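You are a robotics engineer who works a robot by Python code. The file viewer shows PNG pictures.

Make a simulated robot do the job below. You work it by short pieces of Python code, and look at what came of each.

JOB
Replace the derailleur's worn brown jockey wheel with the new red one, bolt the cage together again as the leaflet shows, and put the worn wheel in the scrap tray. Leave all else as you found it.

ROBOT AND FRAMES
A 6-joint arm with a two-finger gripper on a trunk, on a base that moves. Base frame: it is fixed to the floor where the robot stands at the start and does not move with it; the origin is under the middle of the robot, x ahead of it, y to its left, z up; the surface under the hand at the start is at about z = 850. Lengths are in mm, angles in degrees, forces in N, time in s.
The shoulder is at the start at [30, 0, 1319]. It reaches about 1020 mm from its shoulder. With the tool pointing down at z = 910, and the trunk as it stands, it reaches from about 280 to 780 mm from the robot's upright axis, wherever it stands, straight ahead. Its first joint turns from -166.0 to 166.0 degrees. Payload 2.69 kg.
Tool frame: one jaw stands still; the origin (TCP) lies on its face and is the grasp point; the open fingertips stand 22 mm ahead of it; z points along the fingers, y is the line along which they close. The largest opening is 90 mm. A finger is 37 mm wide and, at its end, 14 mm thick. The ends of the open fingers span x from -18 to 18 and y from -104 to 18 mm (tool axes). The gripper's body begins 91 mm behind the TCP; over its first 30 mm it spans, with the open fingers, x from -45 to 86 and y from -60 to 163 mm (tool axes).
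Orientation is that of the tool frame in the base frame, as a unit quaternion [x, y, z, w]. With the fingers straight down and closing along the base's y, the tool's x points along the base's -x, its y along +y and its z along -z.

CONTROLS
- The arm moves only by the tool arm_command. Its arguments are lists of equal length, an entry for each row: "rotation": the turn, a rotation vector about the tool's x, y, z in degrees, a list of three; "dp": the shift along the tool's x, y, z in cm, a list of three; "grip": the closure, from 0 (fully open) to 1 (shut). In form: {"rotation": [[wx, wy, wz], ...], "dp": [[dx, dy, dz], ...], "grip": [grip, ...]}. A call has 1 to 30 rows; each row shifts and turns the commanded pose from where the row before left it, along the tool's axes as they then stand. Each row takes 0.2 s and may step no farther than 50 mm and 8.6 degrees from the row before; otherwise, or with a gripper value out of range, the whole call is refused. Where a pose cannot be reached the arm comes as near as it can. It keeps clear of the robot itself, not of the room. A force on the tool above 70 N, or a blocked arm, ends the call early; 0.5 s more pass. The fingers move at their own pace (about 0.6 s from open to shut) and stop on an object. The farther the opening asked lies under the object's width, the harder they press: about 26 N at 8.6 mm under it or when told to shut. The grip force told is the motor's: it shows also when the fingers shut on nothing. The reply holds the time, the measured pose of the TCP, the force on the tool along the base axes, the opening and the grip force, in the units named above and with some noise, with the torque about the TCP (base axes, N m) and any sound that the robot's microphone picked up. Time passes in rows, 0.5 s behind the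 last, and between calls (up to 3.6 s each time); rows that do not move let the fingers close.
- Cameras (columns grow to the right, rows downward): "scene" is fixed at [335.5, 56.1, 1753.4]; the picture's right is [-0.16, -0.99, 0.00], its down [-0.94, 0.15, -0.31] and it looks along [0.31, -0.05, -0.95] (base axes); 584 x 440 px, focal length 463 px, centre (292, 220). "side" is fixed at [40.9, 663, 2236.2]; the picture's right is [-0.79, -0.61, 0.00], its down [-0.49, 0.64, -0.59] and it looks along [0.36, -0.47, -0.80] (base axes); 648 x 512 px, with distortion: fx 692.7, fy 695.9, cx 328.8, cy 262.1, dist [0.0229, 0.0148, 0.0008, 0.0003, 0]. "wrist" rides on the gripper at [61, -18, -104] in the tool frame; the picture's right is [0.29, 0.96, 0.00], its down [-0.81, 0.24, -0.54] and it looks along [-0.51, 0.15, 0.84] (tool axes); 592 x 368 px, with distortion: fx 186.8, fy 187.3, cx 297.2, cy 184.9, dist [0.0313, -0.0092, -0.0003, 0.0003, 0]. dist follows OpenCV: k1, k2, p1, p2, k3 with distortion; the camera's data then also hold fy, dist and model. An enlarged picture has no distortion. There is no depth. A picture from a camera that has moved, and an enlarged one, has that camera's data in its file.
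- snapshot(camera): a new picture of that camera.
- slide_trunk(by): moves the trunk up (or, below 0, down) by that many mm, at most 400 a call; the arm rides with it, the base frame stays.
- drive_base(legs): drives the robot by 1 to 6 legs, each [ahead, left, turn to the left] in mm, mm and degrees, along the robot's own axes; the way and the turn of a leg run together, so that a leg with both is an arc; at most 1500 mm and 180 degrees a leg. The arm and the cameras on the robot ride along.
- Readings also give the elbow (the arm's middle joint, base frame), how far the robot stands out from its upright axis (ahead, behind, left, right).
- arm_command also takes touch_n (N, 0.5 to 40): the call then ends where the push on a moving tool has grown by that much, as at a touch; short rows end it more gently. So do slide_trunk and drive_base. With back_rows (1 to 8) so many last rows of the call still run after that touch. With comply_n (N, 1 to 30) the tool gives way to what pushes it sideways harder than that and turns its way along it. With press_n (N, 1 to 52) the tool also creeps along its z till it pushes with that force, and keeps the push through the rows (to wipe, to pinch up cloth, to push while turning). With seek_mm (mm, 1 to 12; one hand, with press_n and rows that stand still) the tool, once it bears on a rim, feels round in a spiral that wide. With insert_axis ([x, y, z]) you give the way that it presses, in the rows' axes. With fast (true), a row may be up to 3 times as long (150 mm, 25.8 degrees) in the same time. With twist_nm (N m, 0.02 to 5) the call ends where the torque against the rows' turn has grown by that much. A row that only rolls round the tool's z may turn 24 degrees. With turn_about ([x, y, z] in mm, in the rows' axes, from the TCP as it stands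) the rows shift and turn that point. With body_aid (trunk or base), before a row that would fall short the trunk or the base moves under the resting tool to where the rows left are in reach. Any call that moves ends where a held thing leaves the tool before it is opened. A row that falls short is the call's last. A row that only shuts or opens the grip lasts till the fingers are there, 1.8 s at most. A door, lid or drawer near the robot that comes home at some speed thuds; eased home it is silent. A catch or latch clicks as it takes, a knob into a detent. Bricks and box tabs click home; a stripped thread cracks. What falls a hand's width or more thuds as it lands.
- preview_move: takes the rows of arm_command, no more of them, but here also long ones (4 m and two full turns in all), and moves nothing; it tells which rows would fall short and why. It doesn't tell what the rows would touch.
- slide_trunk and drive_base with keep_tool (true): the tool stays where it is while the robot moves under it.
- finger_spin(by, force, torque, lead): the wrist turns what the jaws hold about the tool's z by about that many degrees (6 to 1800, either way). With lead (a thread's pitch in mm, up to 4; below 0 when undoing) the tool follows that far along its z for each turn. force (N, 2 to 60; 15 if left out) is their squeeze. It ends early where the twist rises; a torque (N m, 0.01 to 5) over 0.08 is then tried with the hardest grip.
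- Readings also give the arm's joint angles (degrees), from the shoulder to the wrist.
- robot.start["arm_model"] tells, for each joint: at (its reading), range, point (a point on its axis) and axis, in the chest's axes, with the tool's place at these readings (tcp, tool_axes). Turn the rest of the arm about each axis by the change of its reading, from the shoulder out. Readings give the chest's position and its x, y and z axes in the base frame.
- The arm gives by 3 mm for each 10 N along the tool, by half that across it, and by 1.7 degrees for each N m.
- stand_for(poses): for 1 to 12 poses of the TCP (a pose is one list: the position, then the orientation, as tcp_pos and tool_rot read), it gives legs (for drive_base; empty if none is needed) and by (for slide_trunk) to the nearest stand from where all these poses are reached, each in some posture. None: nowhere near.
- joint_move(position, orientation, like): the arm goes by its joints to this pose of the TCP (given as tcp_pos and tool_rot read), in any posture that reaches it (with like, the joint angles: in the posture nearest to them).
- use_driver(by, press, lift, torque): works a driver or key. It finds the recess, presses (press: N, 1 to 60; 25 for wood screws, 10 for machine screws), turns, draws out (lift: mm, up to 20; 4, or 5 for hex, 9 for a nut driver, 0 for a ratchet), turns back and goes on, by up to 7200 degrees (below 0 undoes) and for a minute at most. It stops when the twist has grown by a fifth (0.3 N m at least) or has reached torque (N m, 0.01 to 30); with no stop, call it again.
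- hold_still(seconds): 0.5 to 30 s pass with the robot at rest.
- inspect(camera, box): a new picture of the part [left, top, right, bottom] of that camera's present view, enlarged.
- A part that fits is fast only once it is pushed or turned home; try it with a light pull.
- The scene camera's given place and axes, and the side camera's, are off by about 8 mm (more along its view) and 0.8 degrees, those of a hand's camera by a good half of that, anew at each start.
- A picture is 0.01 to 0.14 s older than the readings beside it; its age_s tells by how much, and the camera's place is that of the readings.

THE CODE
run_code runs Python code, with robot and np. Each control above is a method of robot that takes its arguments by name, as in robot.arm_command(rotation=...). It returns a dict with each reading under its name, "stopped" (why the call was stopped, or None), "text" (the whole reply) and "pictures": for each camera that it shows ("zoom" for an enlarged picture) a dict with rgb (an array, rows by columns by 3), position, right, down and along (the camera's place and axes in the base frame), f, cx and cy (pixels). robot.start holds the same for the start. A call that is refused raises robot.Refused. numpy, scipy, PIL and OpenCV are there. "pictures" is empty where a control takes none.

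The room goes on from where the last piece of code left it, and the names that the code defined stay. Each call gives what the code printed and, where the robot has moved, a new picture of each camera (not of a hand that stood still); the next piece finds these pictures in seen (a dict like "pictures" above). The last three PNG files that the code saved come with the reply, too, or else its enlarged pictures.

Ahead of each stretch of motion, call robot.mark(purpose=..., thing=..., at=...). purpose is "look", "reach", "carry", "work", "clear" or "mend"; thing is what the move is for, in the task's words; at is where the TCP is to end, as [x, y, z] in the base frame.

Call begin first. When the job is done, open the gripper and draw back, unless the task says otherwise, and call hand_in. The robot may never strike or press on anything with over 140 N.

Request:
begin()

```text
The code runs in /workdir/runs/start0.
time_s: 0.0
tcp_pos: [485.6, -378.2, 1142.3]
tool_rot: [0.0, 1.0, 0.001, -0.001]
wrist_force: [0.6, -0.6, 1.0]
moment: [-0.02, -0.02, 0.01]
gripper_width: 89.9
grasp_force: 0.0
joint angles: [39.8, 39.1, 0.0, 93.6, 0.0, 47.2, -39.8]
elbow: [249.9, -182.8, 1609.2]
trunk travel left (down, up): [-388.0, 152.0]
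robot x, y, heading: [-3.1, -0.8, -0.1]
stands out: [549.0, 270.0, 270.0, 486.0]
chest position: [4.2, -2.5, 1318.9]
chest axes: [[1.0, 0.0, -0.0028], [0.0, 1.0, 0.002], [0.0028, -0.002, 1.0]]
at 0 s; pictures: scene, wrist, side
```

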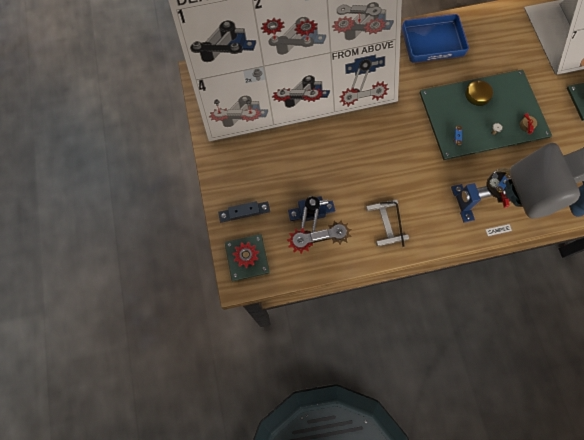

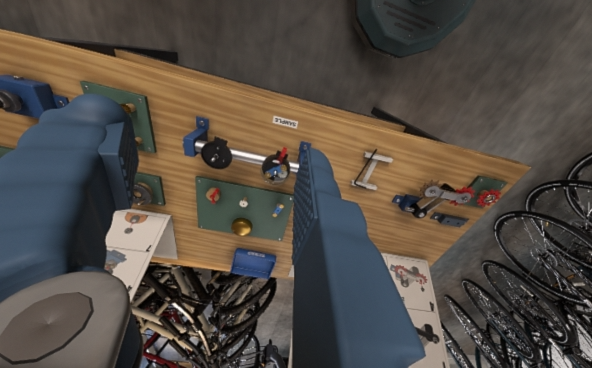

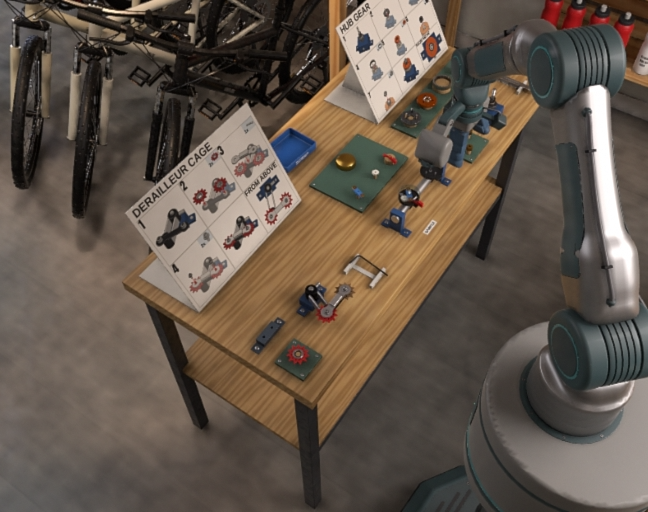

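```python
import numpy as np, cv2
from PIL import Image
print(robot.start.keys())
for k,v in robot.start.items():
    if k!='pictures' and k!='text': print(k,v)
for c,p in robot.start['pictures'].items():
    print(c,{k:v for k,v in p.items() if k!='rgb'})
def zoom(cam,box,name=None):
    r=robot.inspect(camera=cam,box=box)
    p=r['pictures']['zoom']
    if name: Image.fromarray(p['rgb']).save(name)
    return p
z1=zoom('scene',[165,0,415,150],'a.png')
z2=zoom('side',[115,95,315,315],'b.png')
z3=zoom('scene',[205,170,425,300],'c.png')
print({k:v for k,v in z3.items() if k!='rgb'},z3['rgb'].shape)
```

```text
dict_keys(['stopped', 'text', 'time_s', 'tcp_pos', 'tool_rot', 'wrist_force', 'moment', 'gripper_width', 'grasp_force', 'joint angles', 'elbow', 'trunk travel left (down, up)', 'robot x, y, heading', 'stands out', 'chest position', 'chest axes', 'pictures', 'arm_model'])
stopped None
time_s 0.0
tcp_pos [485.6, -378.2, 1142.3]
tool_rot [0.0, 1.0, 0.001, -0.001]
wrist_force [0.6, -0.6, 1.0]
moment [-0.02, -0.02, 0.01]
gripper_width 89.9
grasp_force 0.0
joint angles [39.8, 39.1, 0.0, 93.6, 0.0, 47.2, -39.8]
elbow [249.9, -182.8, 1609.2]
trunk travel left (down, up) [-388.0, 152.0]
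robot x, y, heading [-3.1, -0.8, -0.1]
stands out [549.0, 270.0, 270.0, 486.0]
chest position [4.2, -2.5, 1318.9]
chest axes [[1.0, 0.0, -0.0028], [0.0, 1.0, 0.002], [0.0028, -0.002, 1.0]]
arm_model {'at': [39.76, 39.07, 0.0, 93.63, 0.02, 47.19, -39.78], 'range': [[-164.0, 164.0], [-84.0, 118.0], [0.0, 0.0], [2.0, 147.0], [-164.0, 164.0], [-115.0, 115.0], [-172.0, 172.0]], 'point': [[26.8, 2.3, -172.4], [26.3, 2.7, 0.7], [85.0, -46.2, 95.5], [245.6, -179.9, 291.7], [334.0, -253.5, 239.9], [478.4, -373.5, 68.0], [478.7, -373.7, -2.0]], 'axis': [[0.0028, -0.002, -1.0], [0.6396, 0.7687, 0.0002], [0.0, 0.0, 0.0], [0.6396, 0.7687, 0.0002], [0.5669, -0.4715, -0.6755], [0.6398, 0.7685, 0.0005], [0.0045, -0.0031, -1.0]], 'slides': [False, False, False, False, False, False, False], 'tcp': [479.4, -374.2, -170.0], 'tool_axes': [[-1.0, 0.0, -0.0045], [0.0, 1.0, -0.0031], [0.0045, -0.0031, -1.0]]}
scene {'position': array([ 335.5,   56.1, 1753.4]), 'right': array([-0.1551, -0.9879,  0.    ]), 'down': array([-0.9393,  0.1474, -0.3098]), 'along': array([ 0.306 , -0.048 , -0.9508]), 'f': 463.0, 'cx': 292.0, 'cy': 220.0, 'age_s': 0.096}
wrist {'position': array([ 425.5, -397.3, 1247.8]), 'right': array([-0.2879,  0.9577,  0.0017]), 'down': array([0.8089, 0.2422, 0.5358]), 'along': array([ 0.5127,  0.1556, -0.8444]), 'f': 186.8, 'cx': 297.2, 'cy': 184.9, 'fy': 187.3, 'dist': array([ 0.0313, -0.0092, -0.0003,  0.0003,  0.    ]), 'model': 'radial', 'age_s': 0.084}
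side {'position': array([  40.9,  663. , 2236.2]), 'right': array([-0.7936, -0.6085,  0.    ]), 'down': array([-0.4891,  0.6379, -0.5948]), 'along': array([ 0.362 , -0.472 , -0.8038]), 'f': 692.7, 'cx': 328.8, 'cy': 262.1, 'fy': 695.9, 'dist': array([0.0229, 0.0148, 0.0008, 0.0003, 0.    ]), 'model': 'radial', 'age_s': 0.103}
{'position': array([ 335.5,   56.1, 1753.4]), 'right': array([-0.1551, -0.9879,  0.    ]), 'down': array([-0.9393,  0.1474, -0.3098]), 'along': array([ 0.306 , -0.048 , -0.9508]), 'f': 1229.0, 'cx': 230.9, 'cy': 180.2, 'age_s': 0.096} (440, 584, 3)
at 0 s; pictures: a.png, b.png, c.png
```

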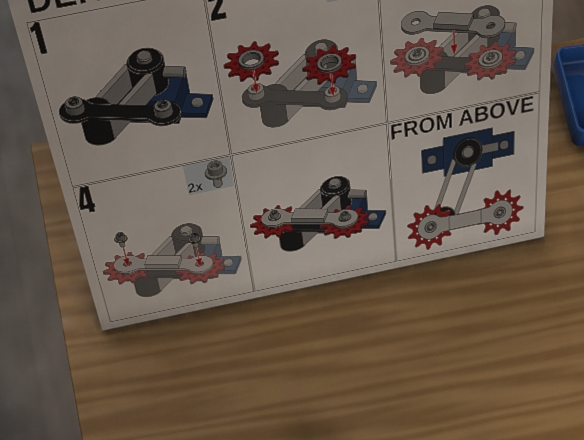

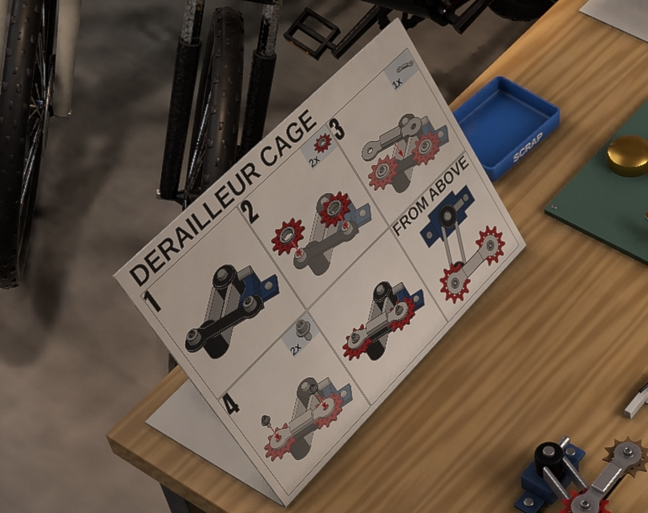

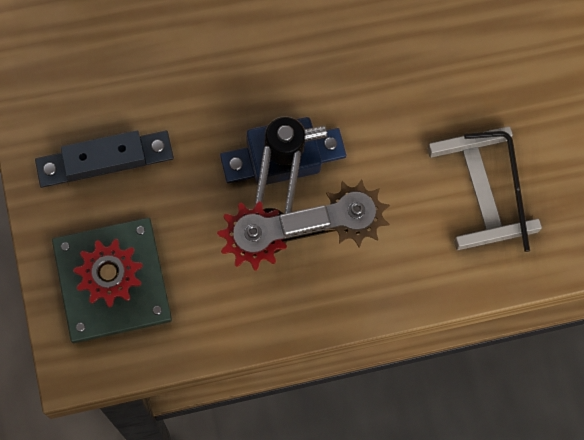

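```python
zs1=zoom('scene',[275,185,372,258],'a.png')
zs2=zoom('scene',[210,195,307,288],'b.png')
zs3=zoom('scene',[345,187,442,260],'c.png')
```

```text
at 0 s; pictures: a.png, b.png, c.png
```

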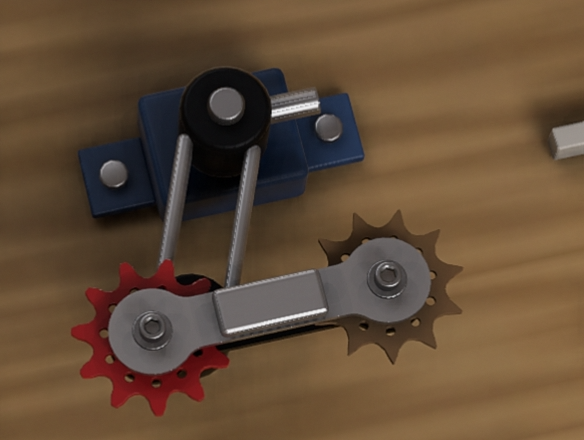

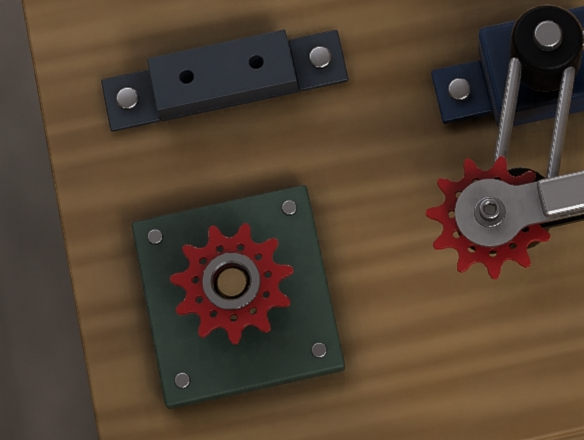

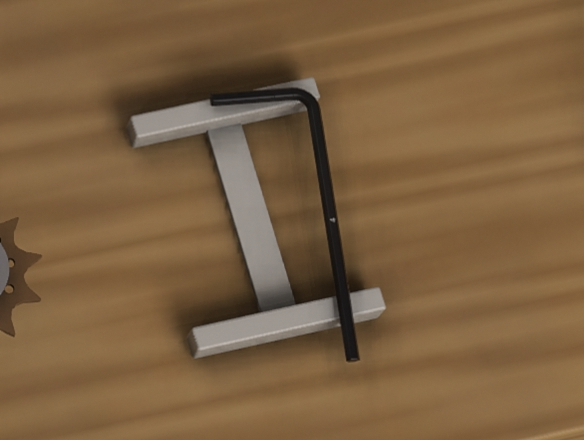

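```python
zd1=zoom('side',[270,260,378,345],'a.png')
zd2=zoom('side',[235,305,343,390],'b.png')
zd3=zoom('side',[312,230,420,315],'c.png')
```

```text
at 0 s; pictures: a.png, b.png, c.png
```

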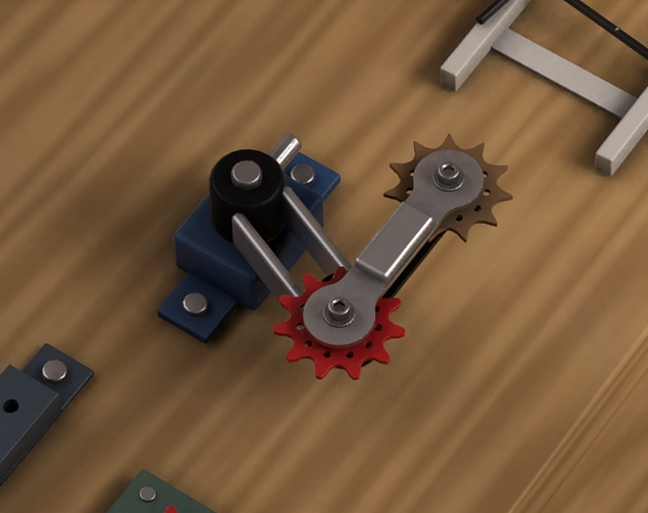

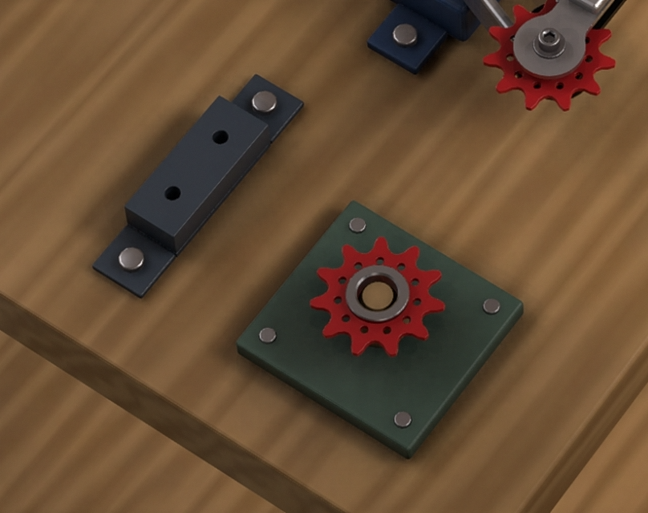

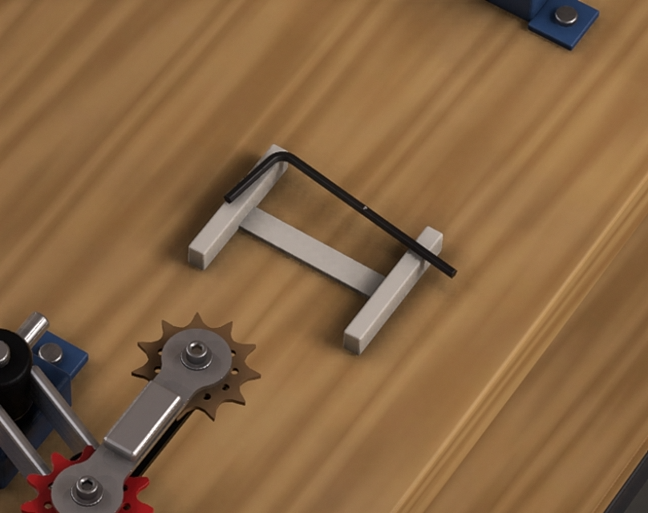

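```python
zl1=zoom('scene',[250,0,400,65],'a.png')
zl2=zoom('scene',[190,55,340,140],'b.png')
zl3=zoom('scene',[310,35,407,120],'c.png')
```

```text
at 0 s; pictures: a.png, b.png, c.png
```

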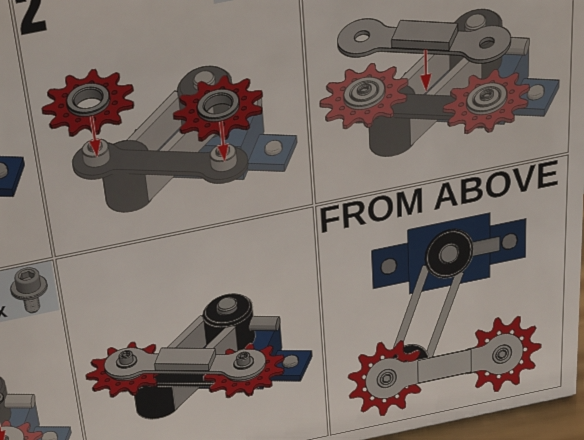

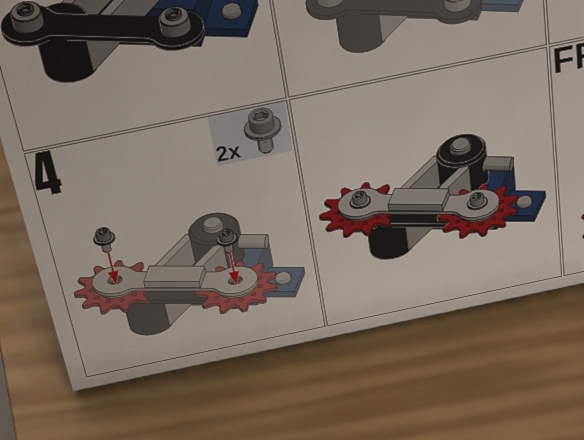

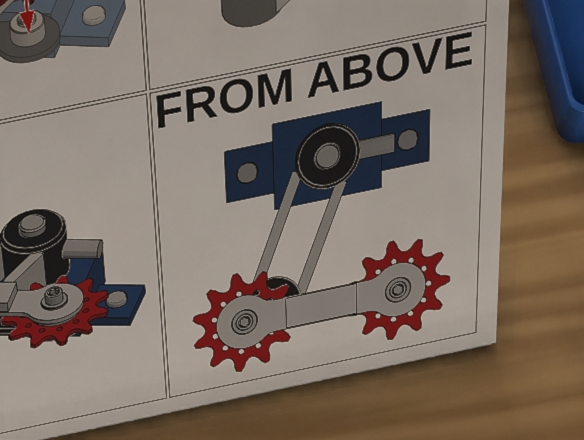

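```python
from scipy.spatial.transform import Rotation as Rot
def ray(p,u,v):
    fy=p.get('fy',p['f'])
    x=(u-p['cx'])/p['f']; y=(v-p['cy'])/fy
    if 'dist' in p and p['dist'] is not None:
        K=np.array([[p['f'],0,p['cx']],[0,fy,p['cy']],[0,0,1]])
        x,y=cv2.undistortPoints(np.array([[[u,v]]],float),K,np.array(p['dist'],float))[0,0]
    d=np.array(p['along'])+x*np.array(p['right'])+y*np.array(p['down'])
    return np.array(p['position'],float),d/np.linalg.norm(d)
def tri(*obs):
    A=np.zeros((3,3));b=np.zeros(3);rs=[]
    for p,u,v in obs:
        o,d=ray(p,u,v);M=np.eye(3)-np.outer(d,d);A+=M;b+=M@o;rs.append((o,M))
    X=np.linalg.solve(A,b)
    return X,[round(float(np.linalg.norm(M@(X-o))),1) for o,M in rs]
def onz(p,u,v,z):
    o,d=ray(p,u,v);return o+d*(z-o[2])/d[2]
np.set_printoptions(precision=1,suppress=True,linewidth=150)
pts={
'boltL':((zs1,152,324),(zd1,339,307)),
'boltR':((zs1,387,274),(zd1,449,172)),
'pivot':((zs1,226,103),(zd1,246,173)),
'blueL':((zs1,114,174),(zd1,195,302)),
'blueR':((zs1,329,127),(zd1,302,173)),
'holeA':((zs2,186,76),(zd2,172,193)),
'holeB':((zs2,256,61),(zd2,220,137)),
'hldL':((zs2,127,97),(zd2,131,258)),
'hldR':((zs2,320,56),(zd2,264,101)),
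'peg':((zs2,231,281),(zd2,377,296)),
'g1':((zs2,155,236),(zd2,267,335)),
'g2':((zs2,289,207),(zd2,357,225)),
'g3':((zs2,319,350),(zd2,491,306)),
'g4':((zs2,182,380),(zd2,402,419)),
'keyShortTip':((zs3,212,100),(zd3,228,198)),
'keyBend':((zs3,311,97),(zd3,284,156)),
'keyMid':((zs3,333,219),(zd3,365,208)),
'keyLongTip':((zs3,352,359),(zd3,455,273)),
'rail1L':((zs3,130,118),(zd3,188,248)),
'rail1R':((zs3,315,79),(zd3,275,145)),
'rail2L':((zs3,189,329),(zd3,344,333)),
'rail2R':((zs3,380,289),(zd3,428,227)),
}
P={}
for k,o in pts.items():
    P[k],e=tri(*o);print(k,P[k],e)
```

```text
boltL [558.8   3.6 924. ] [5.0, 5.0]
boltR [563.8 -71.5 921.7] [5.2, 5.2]
pivot [632.7 -32.8 905.7] [5.5, 5.5]
blueL [629.7   4.2 861.3] [5.1, 5.1]
blueR [635.6 -71.  858.5] [5.5, 5.5]
holeA [649.7 119.  873.2] [5.0, 5.0]
holeB [651.9  88.7 872.3] [5.2, 5.2]
hldL [647.9 145.8 863.1] [4.9, 4.9]
hldR [653.7  61.5 861.6] [5.3, 5.3]
peg [556.2 110.4 882.4] [4.5, 4.5]
g1 [584.9 140.6 864.8] [4.4, 4.4]
g2 [588.8  83.5 863.5] [4.7, 4.7]
g3 [527.2  79.3 861.4] [4.2, 4.2]
g4 [523.4 136.7 863.1] [3.9, 3.9]
keyShortTip [ 623.5 -174.1  861.6] [5.8, 5.8]
keyBend [ 621.2 -209.7  854.8] [6.3, 6.3]
keyMid [ 577.6 -207.1  855.9] [5.6, 5.6]
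keyLongTip [ 529.6 -203.   854.6] [5.4, 5.4]
rail1L [ 622.8 -146.   857.9] [5.7, 5.7]
rail1R [ 627.8 -212.8  853.8] [6.1, 6.1]
rail2L [ 547.9 -151.1  855.5] [5.3, 5.3]
rail2R [ 553.5 -219.4  848.6] [5.1, 5.1]
at 0 s; pictures: none, as the robot has not moved
```

```python
g1=zoom('side',[390,40,540,200],'a.png')
g2=zoom('scene',[440,110,584,260],'b.png')
g3=zoom('wrist',[230,100,430,260],'c.png')
```

```text
at 0 s; pictures: a.png, b.png, c.png
```

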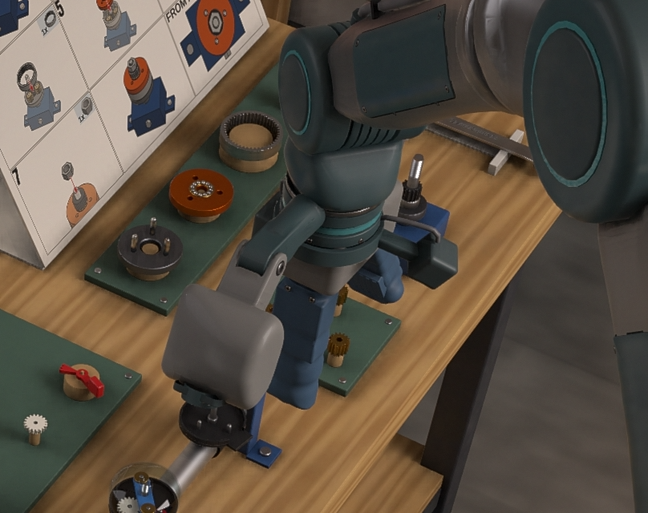

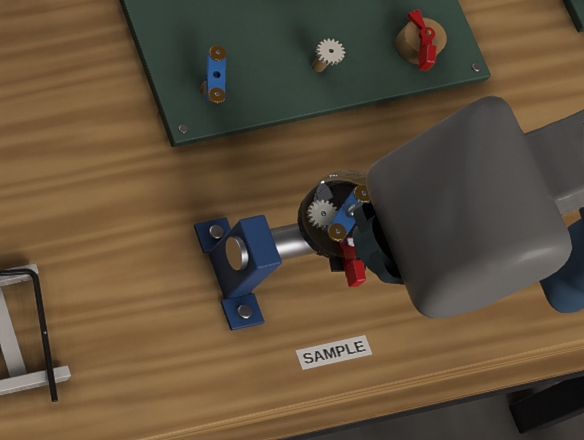

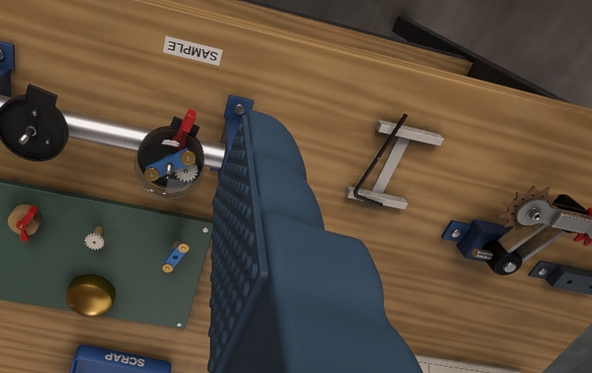

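```python
w1=zoom('wrist',[320,135,420,200],'a.png')
w2=zoom('wrist',[385,165,510,240],'b.png')
w3=zoom('wrist',[60,100,220,240],'c.png')
```

```text
at 0 s; pictures: a.png, b.png, c.png
```

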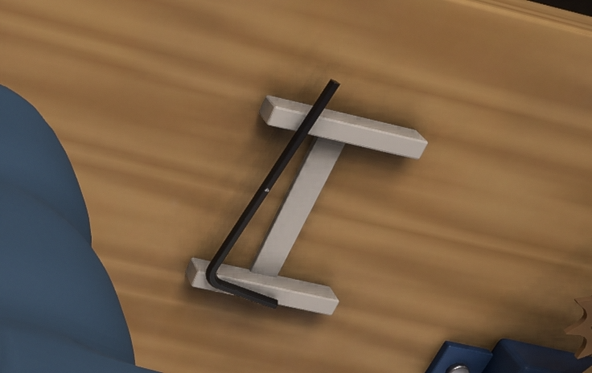

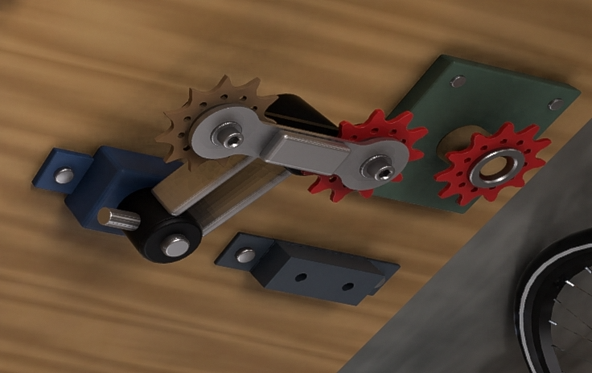

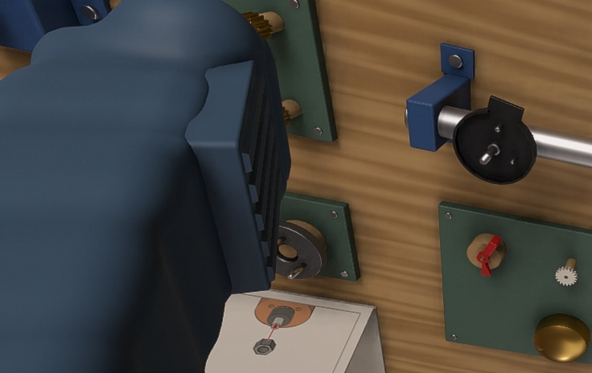

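```python
e1=zoom('side',[455,45,563,130],'a.png')
e2=zoom('scene',[390,0,487,73],'b.png')
e3=zoom('side',[240,110,348,195],'c.png')
```

```text
at 0 s; pictures: a.png, b.png, c.png
```

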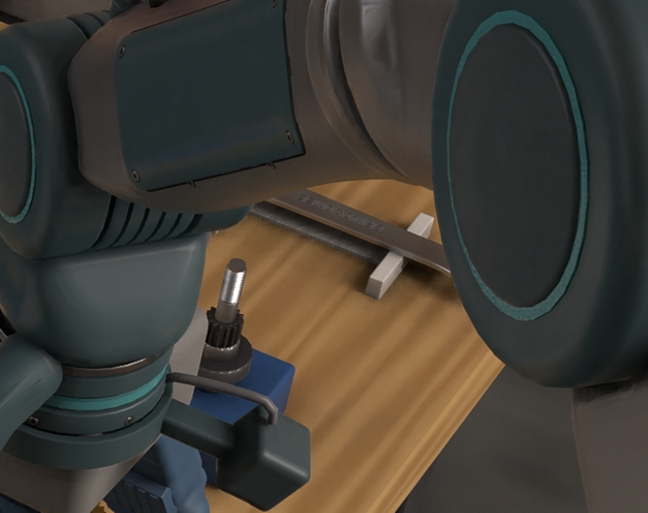

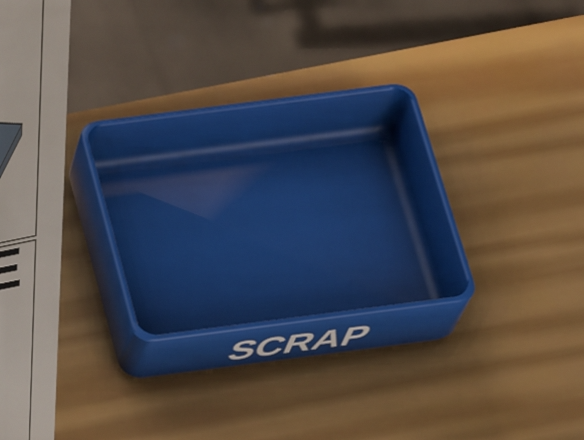

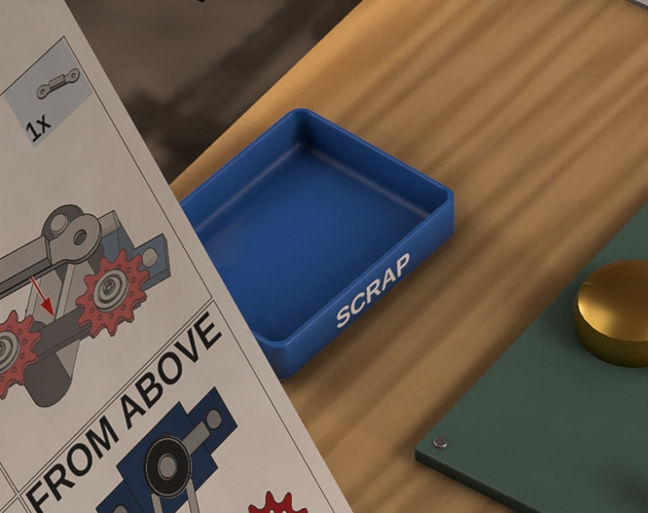

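```python
from scipy.optimize import least_squares
# observation store: name -> list of (camname, pic, u, v)
OBS={}
def add(name,cam,p,u,v,s=1.0):
    q={k:p[k] for k in p if k!='rgb'}
    OBS.setdefault(name,[]).append((cam,q,float(u),float(v),s))
for k,o in pts.items():
    add(k,'scene',*o[0],s=1.5); add(k,'side',*o[1],s=1.5)
for k,(u,v) in dict(boltL=(384,174),boltR=(232,141),pivot=(177,247),blueR=(64,176),hldR=(246,255),holeB=(301,277),holeA=(348,286),g3=(458,80),g4=(557,104)).items():
    add(k,'wrist',w2,u,v,1.5)
for k,(u,v) in dict(keyLongTip=(335,82),keyMid=(267,190),keyShortTip=(277,304)).items():
    add(k,'wrist',w1,u,v,2)
# far points
add('sampleScrewNear','scene',g2,245,311,1.5); add('sampleScrewFar','scene',g2,216,231,1.5)
add('bellG1','scene',g2,183,129,1.5); add('bellG2','scene',g2,476,68,1.5)
add('sampleScrewNear','wrist',g3,239,109,1.5); add('bellG1','wrist',g3,206,230,1.5)
add('bellG2','wrist',w3,448,215,1.5); add('bellG2','side',g1,134,377,1.5)
add('bellG3','wrist',g3,179,324,1.5); add('bellG3','side',e3,441,443,1.5)
add('whitegear','scene',g2,331,51,1.5); add('whitegear','side',g1,35,424,1.5); add('whitegear','wrist',g3,94,241,1.5); add('whitegear','wrist',w3,566,276,1.5)
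add('sampleR','side',g1,265,451,1.5); add('sampleR','wrist',w3,457,61,1.5)
add('sampleScrewNear','side',zd3,566,15,1.5)
add('trayFR','scene',e2,408,89,3); add('trayFR','side',e3,301,110,3)
add('trayNR','scene',e2,469,294,3); add('trayNR','side',e3,451,194,3)
add('trayNL','scene',e2,140,334,3); add('trayNL','side',e3,279,345,3)
CAMERR={'scene':np.zeros(6),'side':np.zeros(6),'wrist':np.zeros(6)}
def camframe(p):
    R=np.column_stack([p['right'],p['down'],p['along']]).astype(float)
    U,_,Vt=np.linalg.svd(R);return np.array(p['position'],float),U@Vt
# the error is expressed in the frame of the un-enlarged camera; enlarged pictures keep the same axes
def corr(cam,p,e=None):
    e=CAMERR[cam] if e is None else e
    o,R=camframe(p)
    return o+R@e[:3],R@Rot.from_rotvec(np.radians(e[3:])).as_matrix()
def proj(cam,p,X,e=None):
    o,R=corr(cam,p,e)
    c=(np.atleast_2d(X)-o)@R
    x=c[:,0]/c[:,2];y=c[:,1]/c[:,2]
    if p.get('dist') is not None:
        k1,k2,p1,p2,k3=p['dist'];r2=x*x+y*y;g=1+k1*r2+k2*r2*r2+k3*r2**3
        x,y=x*g+2*p1*x*y+p2*(r2+2*x*x),y*g+p1*(r2+2*y*y)+2*p2*x*y
    return np.squeeze(np.column_stack([p['f']*x+p['cx'],p.get('fy',p['f'])*y+p['cy']]))
def cp(cam,p):
    o,R=corr(cam,p);q={k:p[k] for k in p if k!='rgb'}
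    q.update(position=o,right=R[:,0],down=R[:,1],along=R[:,2]);return q
print({k:v for k,v in w2.items() if k!='rgb'})
def BA(verbose=True):
    names=[k for k in OBS if len(OBS[k])>=2]
    X0=[tri(*[(cp(c,p),u,v) for c,p,u,v,s in OBS[k]])[0] for k in names]
    cams=['scene','side','wrist']
    sig={'scene':[5,5,8,.5,.5,.5],'side':[5,5,8,.5,.5,.5],'wrist':[2.5,2.5,4,.3,.3,.3]}
    def res(x):
        E={c:x[6*i:6*i+6] for i,c in enumerate(cams)}
        r=[E[c]/np.array(sig[c]) for c in cams]
        for i,k in enumerate(names):
            X=x[18+3*i:21+3*i]
            for c,p,u,v,s in OBS[k]:
                r.append((proj(c,p,X,E[c])-[u,v])/s)
        return np.concatenate(r)
    x0=np.concatenate([CAMERR[c] for c in cams]+X0)
    s=least_squares(res,x0,loss='soft_l1',f_scale=2)
    for i,c in enumerate(cams): CAMERR[c]=s.x[6*i:6*i+6]
    cov=np.linalg.inv(s.jac.T@s.jac);sd=np.sqrt(np.diag(cov))
    for i,k in enumerate(names):
        P[k]=s.x[18+3*i:21+3*i]
        if verbose: print(k,P[k],sd[18+3*i:21+3*i],[round(float(np.linalg.norm(proj(c,p,P[k])-[u,v])),1) for c,p,u,v,_ in OBS[k]])
    for i,c in enumerate(cams): print(c,np.round(CAMERR[c],2).tolist(),np.round(sd[6*i:6*i+6],2).tolist())
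BA()
```

```text
{'position': array([ 425.5, -397.3, 1247.8]), 'right': array([-0.3,  1. ,  0. ]), 'down': array([0.8, 0.2, 0.5]), 'along': array([ 0.5,  0.2, -0.8]), 'f': 917.8, 'cx': -427.8, 'cy': 101.1, 'age_s': 0.084}
boltL [553.1   5.8 931.9] [3.5 3.4 4.5] [0.8, 1.1, 0.4]
boltR [557.2 -67.8 931.6] [3.5 3.2 4.4] [0.3, 1.0, 0.9]
pivot [626.7 -31.  911.4] [3.7 3.4 4.7] [0.5, 0.4, 0.4]
blueL [624.1   5.4 866.1] [4.  3.6 5.3] [0.6, 0.7]
blueR [628.8 -68.4 865.8] [3.8 3.4 4.9] [0.7, 0.6, 0.3]
holeA [646.  118.6 873.8] [4.1 3.9 5. ] [0.2, 0.1, 0.1]
holeB [647.7  88.7 873.9] [4.  3.8 5. ] [0.4, 0.4, 0.2]
hldL [644.5 145.3 863.3] [4.2 4.  5.3] [0.3, 0.2]
hldR [649.2  61.6 863.5] [4.  3.7 5. ] [0.2, 0.1, 0.3]
peg [551.8 110.8 886.7] [3.8 3.8 5.1] [0.3, 0.3]
g1 [581.  140.7 867.5] [4.  3.9 5.2] [0.1, 0.1]
g2 [584.1  84.1 867.7] [3.9 3.8 5.2] [0.1, 0.0]
g3 [522.4  80.4 867.5] [3.7 3.7 4.8] [0.4, 0.7, 0.6]
g4 [519.2 137.2 867.9] [3.8 3.9 4.9] [0.3, 0.4, 0.2]
keyShortTip [ 614.4 -168.1  874.3] [3.7 3.2 4.9] [0.3, 0.6, 0.4]
keyBend [ 611.1 -202.   870.2] [3.8 3.4 5.6] [0.3, 0.4]
keyMid [ 567.2 -197.8  875.1] [3.6 3.1 4.8] [0.3, 0.3, 0.3]
keyLongTip [ 520.4 -193.8  873.5] [3.5 3.1 4.8] [1.2, 1.3, 0.7]
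rail1L [ 614.3 -140.9  869.6] [3.8 3.4 5.5] [0.5, 0.6]
rail1R [ 617.7 -205.2  869.1] [3.8 3.4 5.7] [0.2, 0.2]
rail2L [ 539.1 -144.   872.1] [3.6 3.3 5.4] [0.1, 0.2]
rail2R [ 542.9 -208.9  869.9] [3.6 3.4 5.6] [0.8, 1.0]
sampleScrewNear [ 562.2 -338.6  865.7] [3.7 3.2 5.4] [0.2, 0.3, 0.1]
bellG1 [ 699.7 -330.9  870.4] [4.3 3.4 6. ] [0.1, 0.1]
bellG2 [ 709.4 -550.4  873. ] [5.1 4.6 7.4] [2.1, 0.3, 3.2]
bellG3 [ 851.3 -323.1  868.4] [4.9 3.7 5.9] [0.3, 0.1]
whitegear [ 733.2 -441.2  889.7] [4.5 3.5 5.9] [0.7, 0.4, 0.5, 0.4]
sampleR [ 572.7 -548.2  870.4] [4.4 4.8 8.3] [0.8, 0.7]
trayFR [1029.9 -441.8  881.1] [ 8.9  7.3 10.5] [0.7, 1.0]
trayNR [ 935.3 -437.6  884. ] [ 8.   7.2 10.7] [0.8, 1.1]
trayNL [ 936.2 -312.9  886.2] [6.9 5.4 8.8] [0.6, 0.8]
scene [0.21, 1.55, 5.15, -0.44, 0.08, 0.49] [3.39, 3.24, 4.03, 0.25, 0.23, 0.23]
side [0.49, -0.75, -2.66, 0.05, -0.07, -0.11] [4.25, 4.29, 7.36, 0.18, 0.19, 0.27]
wrist [-0.0, 0.42, -0.1, -0.08, -0.05, -0.1] [2.41, 2.38, 3.65, 0.26, 0.25, 0.22]
at 0 s; pictures: none, as the robot has not moved
```

```python
def show(p,box=None,name='a.png',scale=None,grid=0,marks=None,gamma=1.0):
    im=p['rgb'];H,W=im.shape[:2]
    if box is None: box=[0,0,W,H]
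    l,t,r,b=[int(v) for v in box];l=max(l,0);t=max(t,0);r=min(r,W);b=min(b,H)
    if scale is None: scale=max(1,min(1000//(r-l),800//(b-t)))
    c=im[t:b,l:r]
    if gamma!=1: c=(255*(c/255.)**gamma).astype(np.uint8)
    c=cv2.resize(c,None,fx=scale,fy=scale,interpolation=cv2.INTER_CUBIC).copy()
    if grid:
        for u in range((l//grid+1)*grid,r,grid):
            x=int((u-l+.5)*scale);cv2.line(c,(x,0),(x,8),(255,255,0),1);cv2.putText(c,str(u),(x-12,20),0,.4,(255,255,0),1)
            for v in range((t//grid+1)*grid,b,grid): cv2.circle(c,(x,int((v-t+.5)*scale)),1,(0,255,255),-1)
        for v in range((t//grid+1)*grid,b,grid):
            y=int((v-t+.5)*scale);cv2.line(c,(0,y),(8,y),(255,255,0),1);cv2.putText(c,str(v),(10,y+4),0,.4,(255,255,0),1)
    for m in (marks or []):
        q,col=m
        q=np.atleast_2d(q)
        for a in q: cv2.circle(c,(int(round((a[0]-l+.5)*scale-.5)),int(round((a[1]-t+.5)*scale-.5))),1,col,-1)
    Image.fromarray(c).save(name)
w4=zoom('wrist',[418,178,480,216])
show(zs1,[90,220,450,400],'a.png',scale=3,grid=20)
show(zd1,[290,130,500,360],'b.png',scale=4,grid=20)
show(w4,None,'c.png',scale=2,grid=40)
S0=robot.start['pictures']
for n,(a,b) in {'leafBL':((211,141),(199,312)),'leafBR':((399,101),(302,200))}.items():
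    print(n,tri((cp('scene',S0['scene']),*a),(cp('side',S0['side']),*b)))
print('leafTL on y=200',[onz(cp('side',S0['side']),125,211,z) for z in (1000,1050,1100)])
print('leafTR',[onz(cp('side',S0['side']),247,103,z) for z in (1000,1050,1100)])
```

```text
leafBL (array([819.4, 152.9, 854.1]), [0.3, 0.3])
leafBR (array([ 844.8, -264.9,  859.8]), [0.3, 0.3])
leafTL on y=200 [array([1070.2,  110.2, 1000. ]), array([1028.7,  132.6, 1050. ]), array([ 987.1,  154.9, 1100. ])]
leafTR [array([1095.6, -348.5, 1000. ]), array([1053. , -307.7, 1050. ]), array([1010.4, -266.8, 1100. ])]
at 0 s; pictures: a.png, b.png, c.png
```

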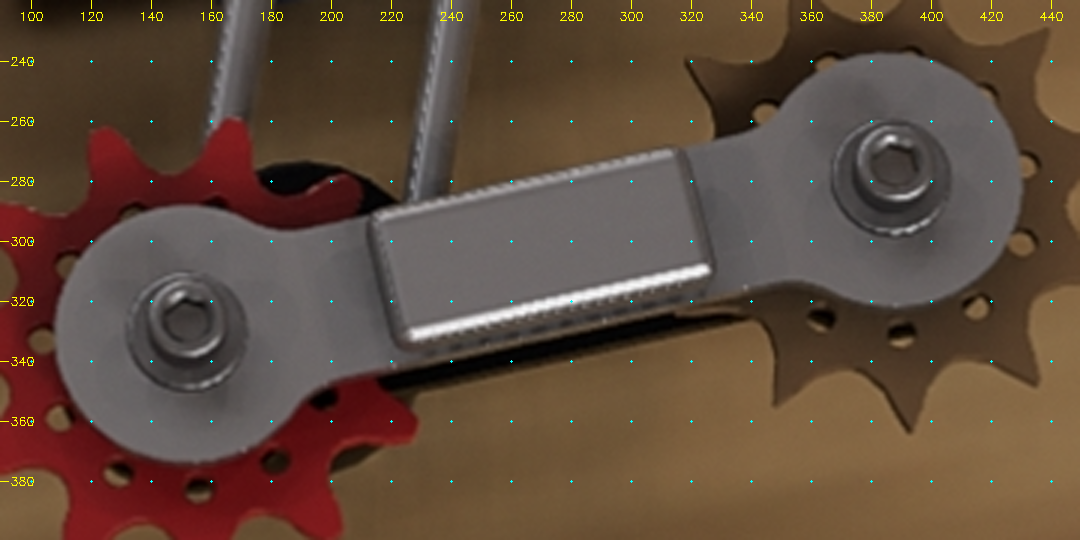

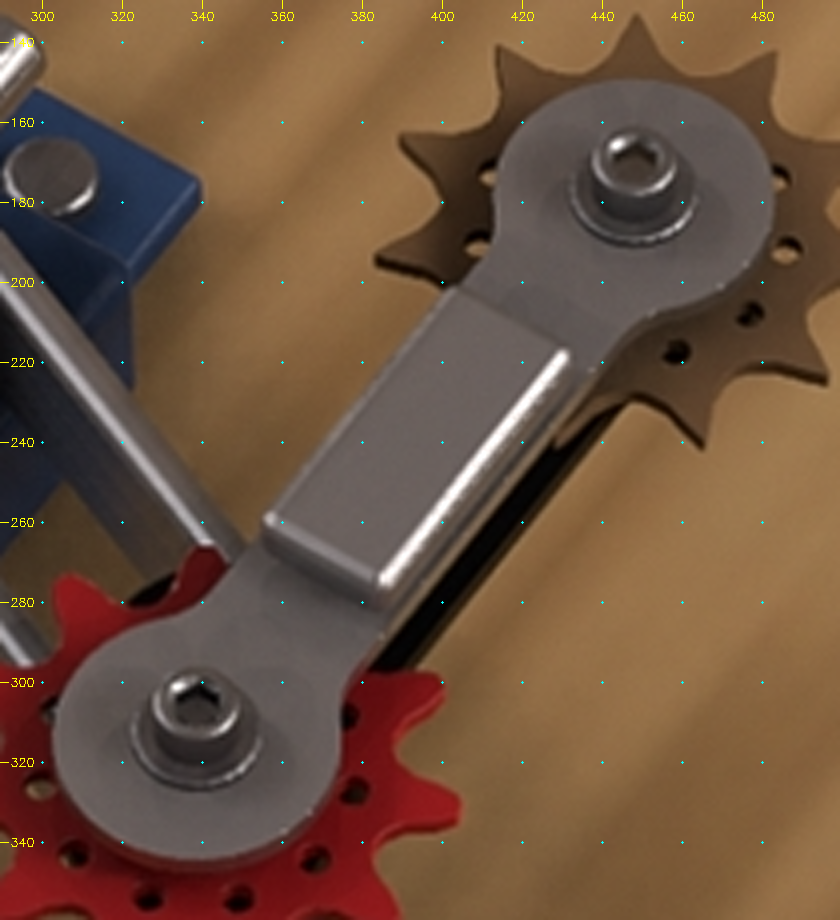

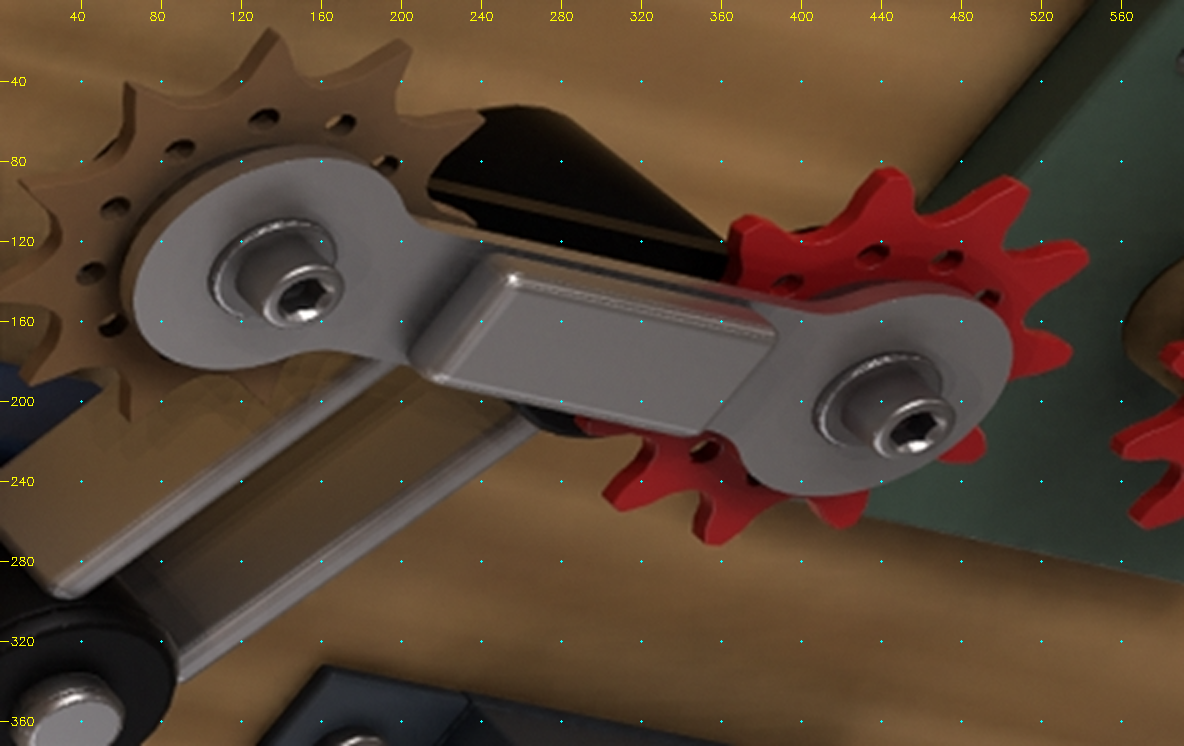

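```python
def T(*o): return tri(*[(cp(c,p),u,v) for c,p,u,v in o])
for n,(a,b,c) in dict(headR=((388.3,272.7),(448,169.3),(152,147)),headL=((152,325.5),(338.4,305.6),(457,214)),
  washR=((386.7,279),(447.7,177),(136,134)),washL=((152,330),(338.6,312.5),(439,200)),
  plateR=((386.5,279.5),(448,179),(135,128)),plateL=((151.5,330.5),(338.6,314),(436,197)),
  ribNR=((325,310),(430,218),(257,139)),ribNL=((226,332),(385,275),(387,168)),ribFL=((217,292),(357,259),(350,216)),ribFR=((315,270),(403,202),(218,188))).items():
    print(n,*T(('scene',zs1,*a),('side',zd1,*b),('wrist',w4,*c)))
def Rdown(yaw,):
    # yaw 0: tool y along base +y ; counter-clockwise seen from above
    return Rot.from_euler('z',yaw,degrees=True)*Rot.from_matrix(np.array([[-1,0,0],[0,1,0],[0,0,-1.]]))
LAST=robot.start
def pose(r=None):
    r=r or LAST
    return np.array(r['tcp_pos'],float),Rot.from_quat(r['tool_rot'])
def rows_from(p0,R0,poses):
    rot=[];dp=[];p,R=p0,R0
    for q,Q in poses:
        dp.append((R.inv().apply(q-p)/10).tolist());rot.append(np.degrees((R.inv()*Q).as_rotvec()).tolist());p,R=q,Q
    return rot,dp
p0,R0=pose()
for yaw in (0,48,93,-87):
    rot,dp=rows_from(p0,R0,[(np.array([557,-68,1000.]),Rdown(yaw))])
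    r=robot.preview_move(rotation=rot,dp=dp,grip=[0.7]);print(yaw,r['text'])
```

```text
headR [557.1 -68.  932.5] [0.1, 0.3, 0.4]
headL [552.9   5.8 932.1] [0.1, 0.2, 0.1]
washR [557.1 -68.  927.3] [0.3, 0.4, 0.1]
washL [552.9   5.7 927.1] [0.2, 0.2, 0.1]
plateR [556.8 -68.  926.2] [0.1, 0.4, 0.6]
plateL [552.9   5.7 926.1] [0.1, 0.2, 0.1]
ribNR [549.5 -47.  931. ] [0.3, 0.5, 0.2]
ribNL [547.6 -16.1 931.2] [0.3, 0.3, 0.1]
ribFL [560.1 -15.3 931.7] [0.3, 0.3, 0.2]
ribFR [562.3 -46.4 931.1] [0.1, 0.2, 0.1]
0 every row is in reach
48 every row is in reach
93 every row is in reach
-87 every row is in reach
at 0 s; pictures: scene, wrist, side
```

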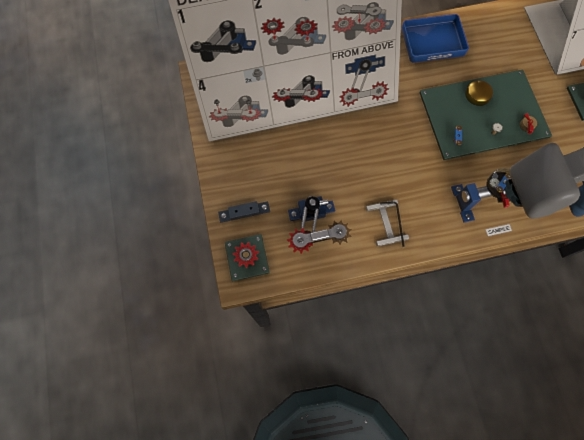

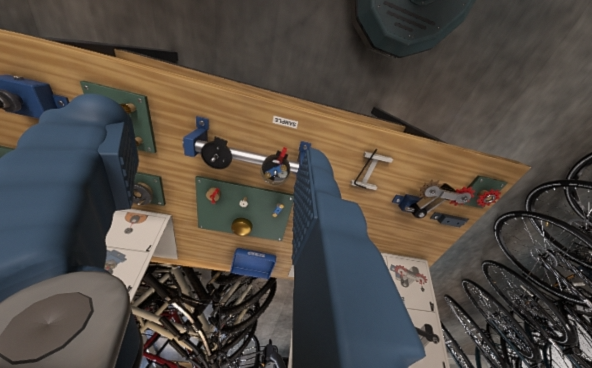

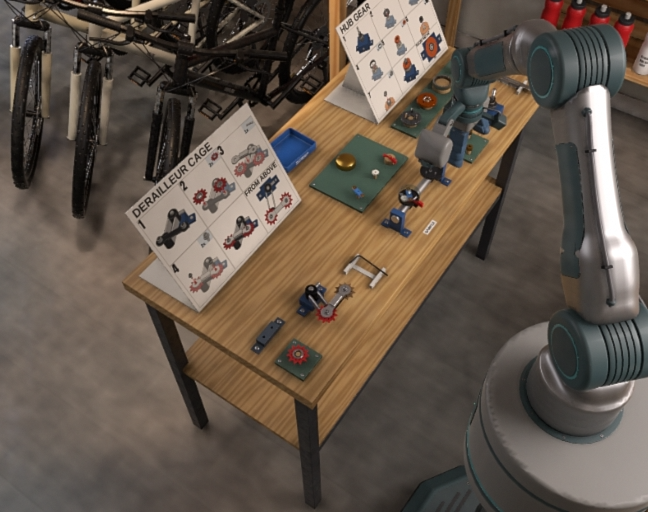

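```python
f1=zoom('side',[420,90,528,175])
f2=zoom('wrist',[270,130,369,230])
f3=zoom('wrist',[50,85,170,225])
p0,R0=pose()
def tl(pts,p=None,R=None):
    if p is None: p,R=pose()
    return p+R.apply(np.array(pts,float))
box=[[x,y,z] for x in (-18.5,18.5) for y in (0,) for z in np.arange(-40,23,2)]+[[x,0,22] for x in np.arange(-18,19,2)]
box2=[[x,-90,z] for x in (-18.5,18.5) for z in np.arange(-10,23,2)]+[[x,-90,22] for x in np.arange(-18,19,2)]
show(f1,[100,150,450,500],'a.png',scale=3,marks=[(proj('side',f1,tl(box)),(255,255,0)),(proj('side',f1,tl(box2)),(0,255,0))],gamma=.7)
show(f2,None,'b.png',scale=2,marks=[(proj('wrist',f2,tl(box)),(255,255,0))],gamma=.7)
show(f3,None,'c.png',scale=2,marks=[(proj('wrist',f3,tl(box2)),(0,255,0))],gamma=.7)
```

```text
at 0 s; pictures: a.png, b.png, c.png
```

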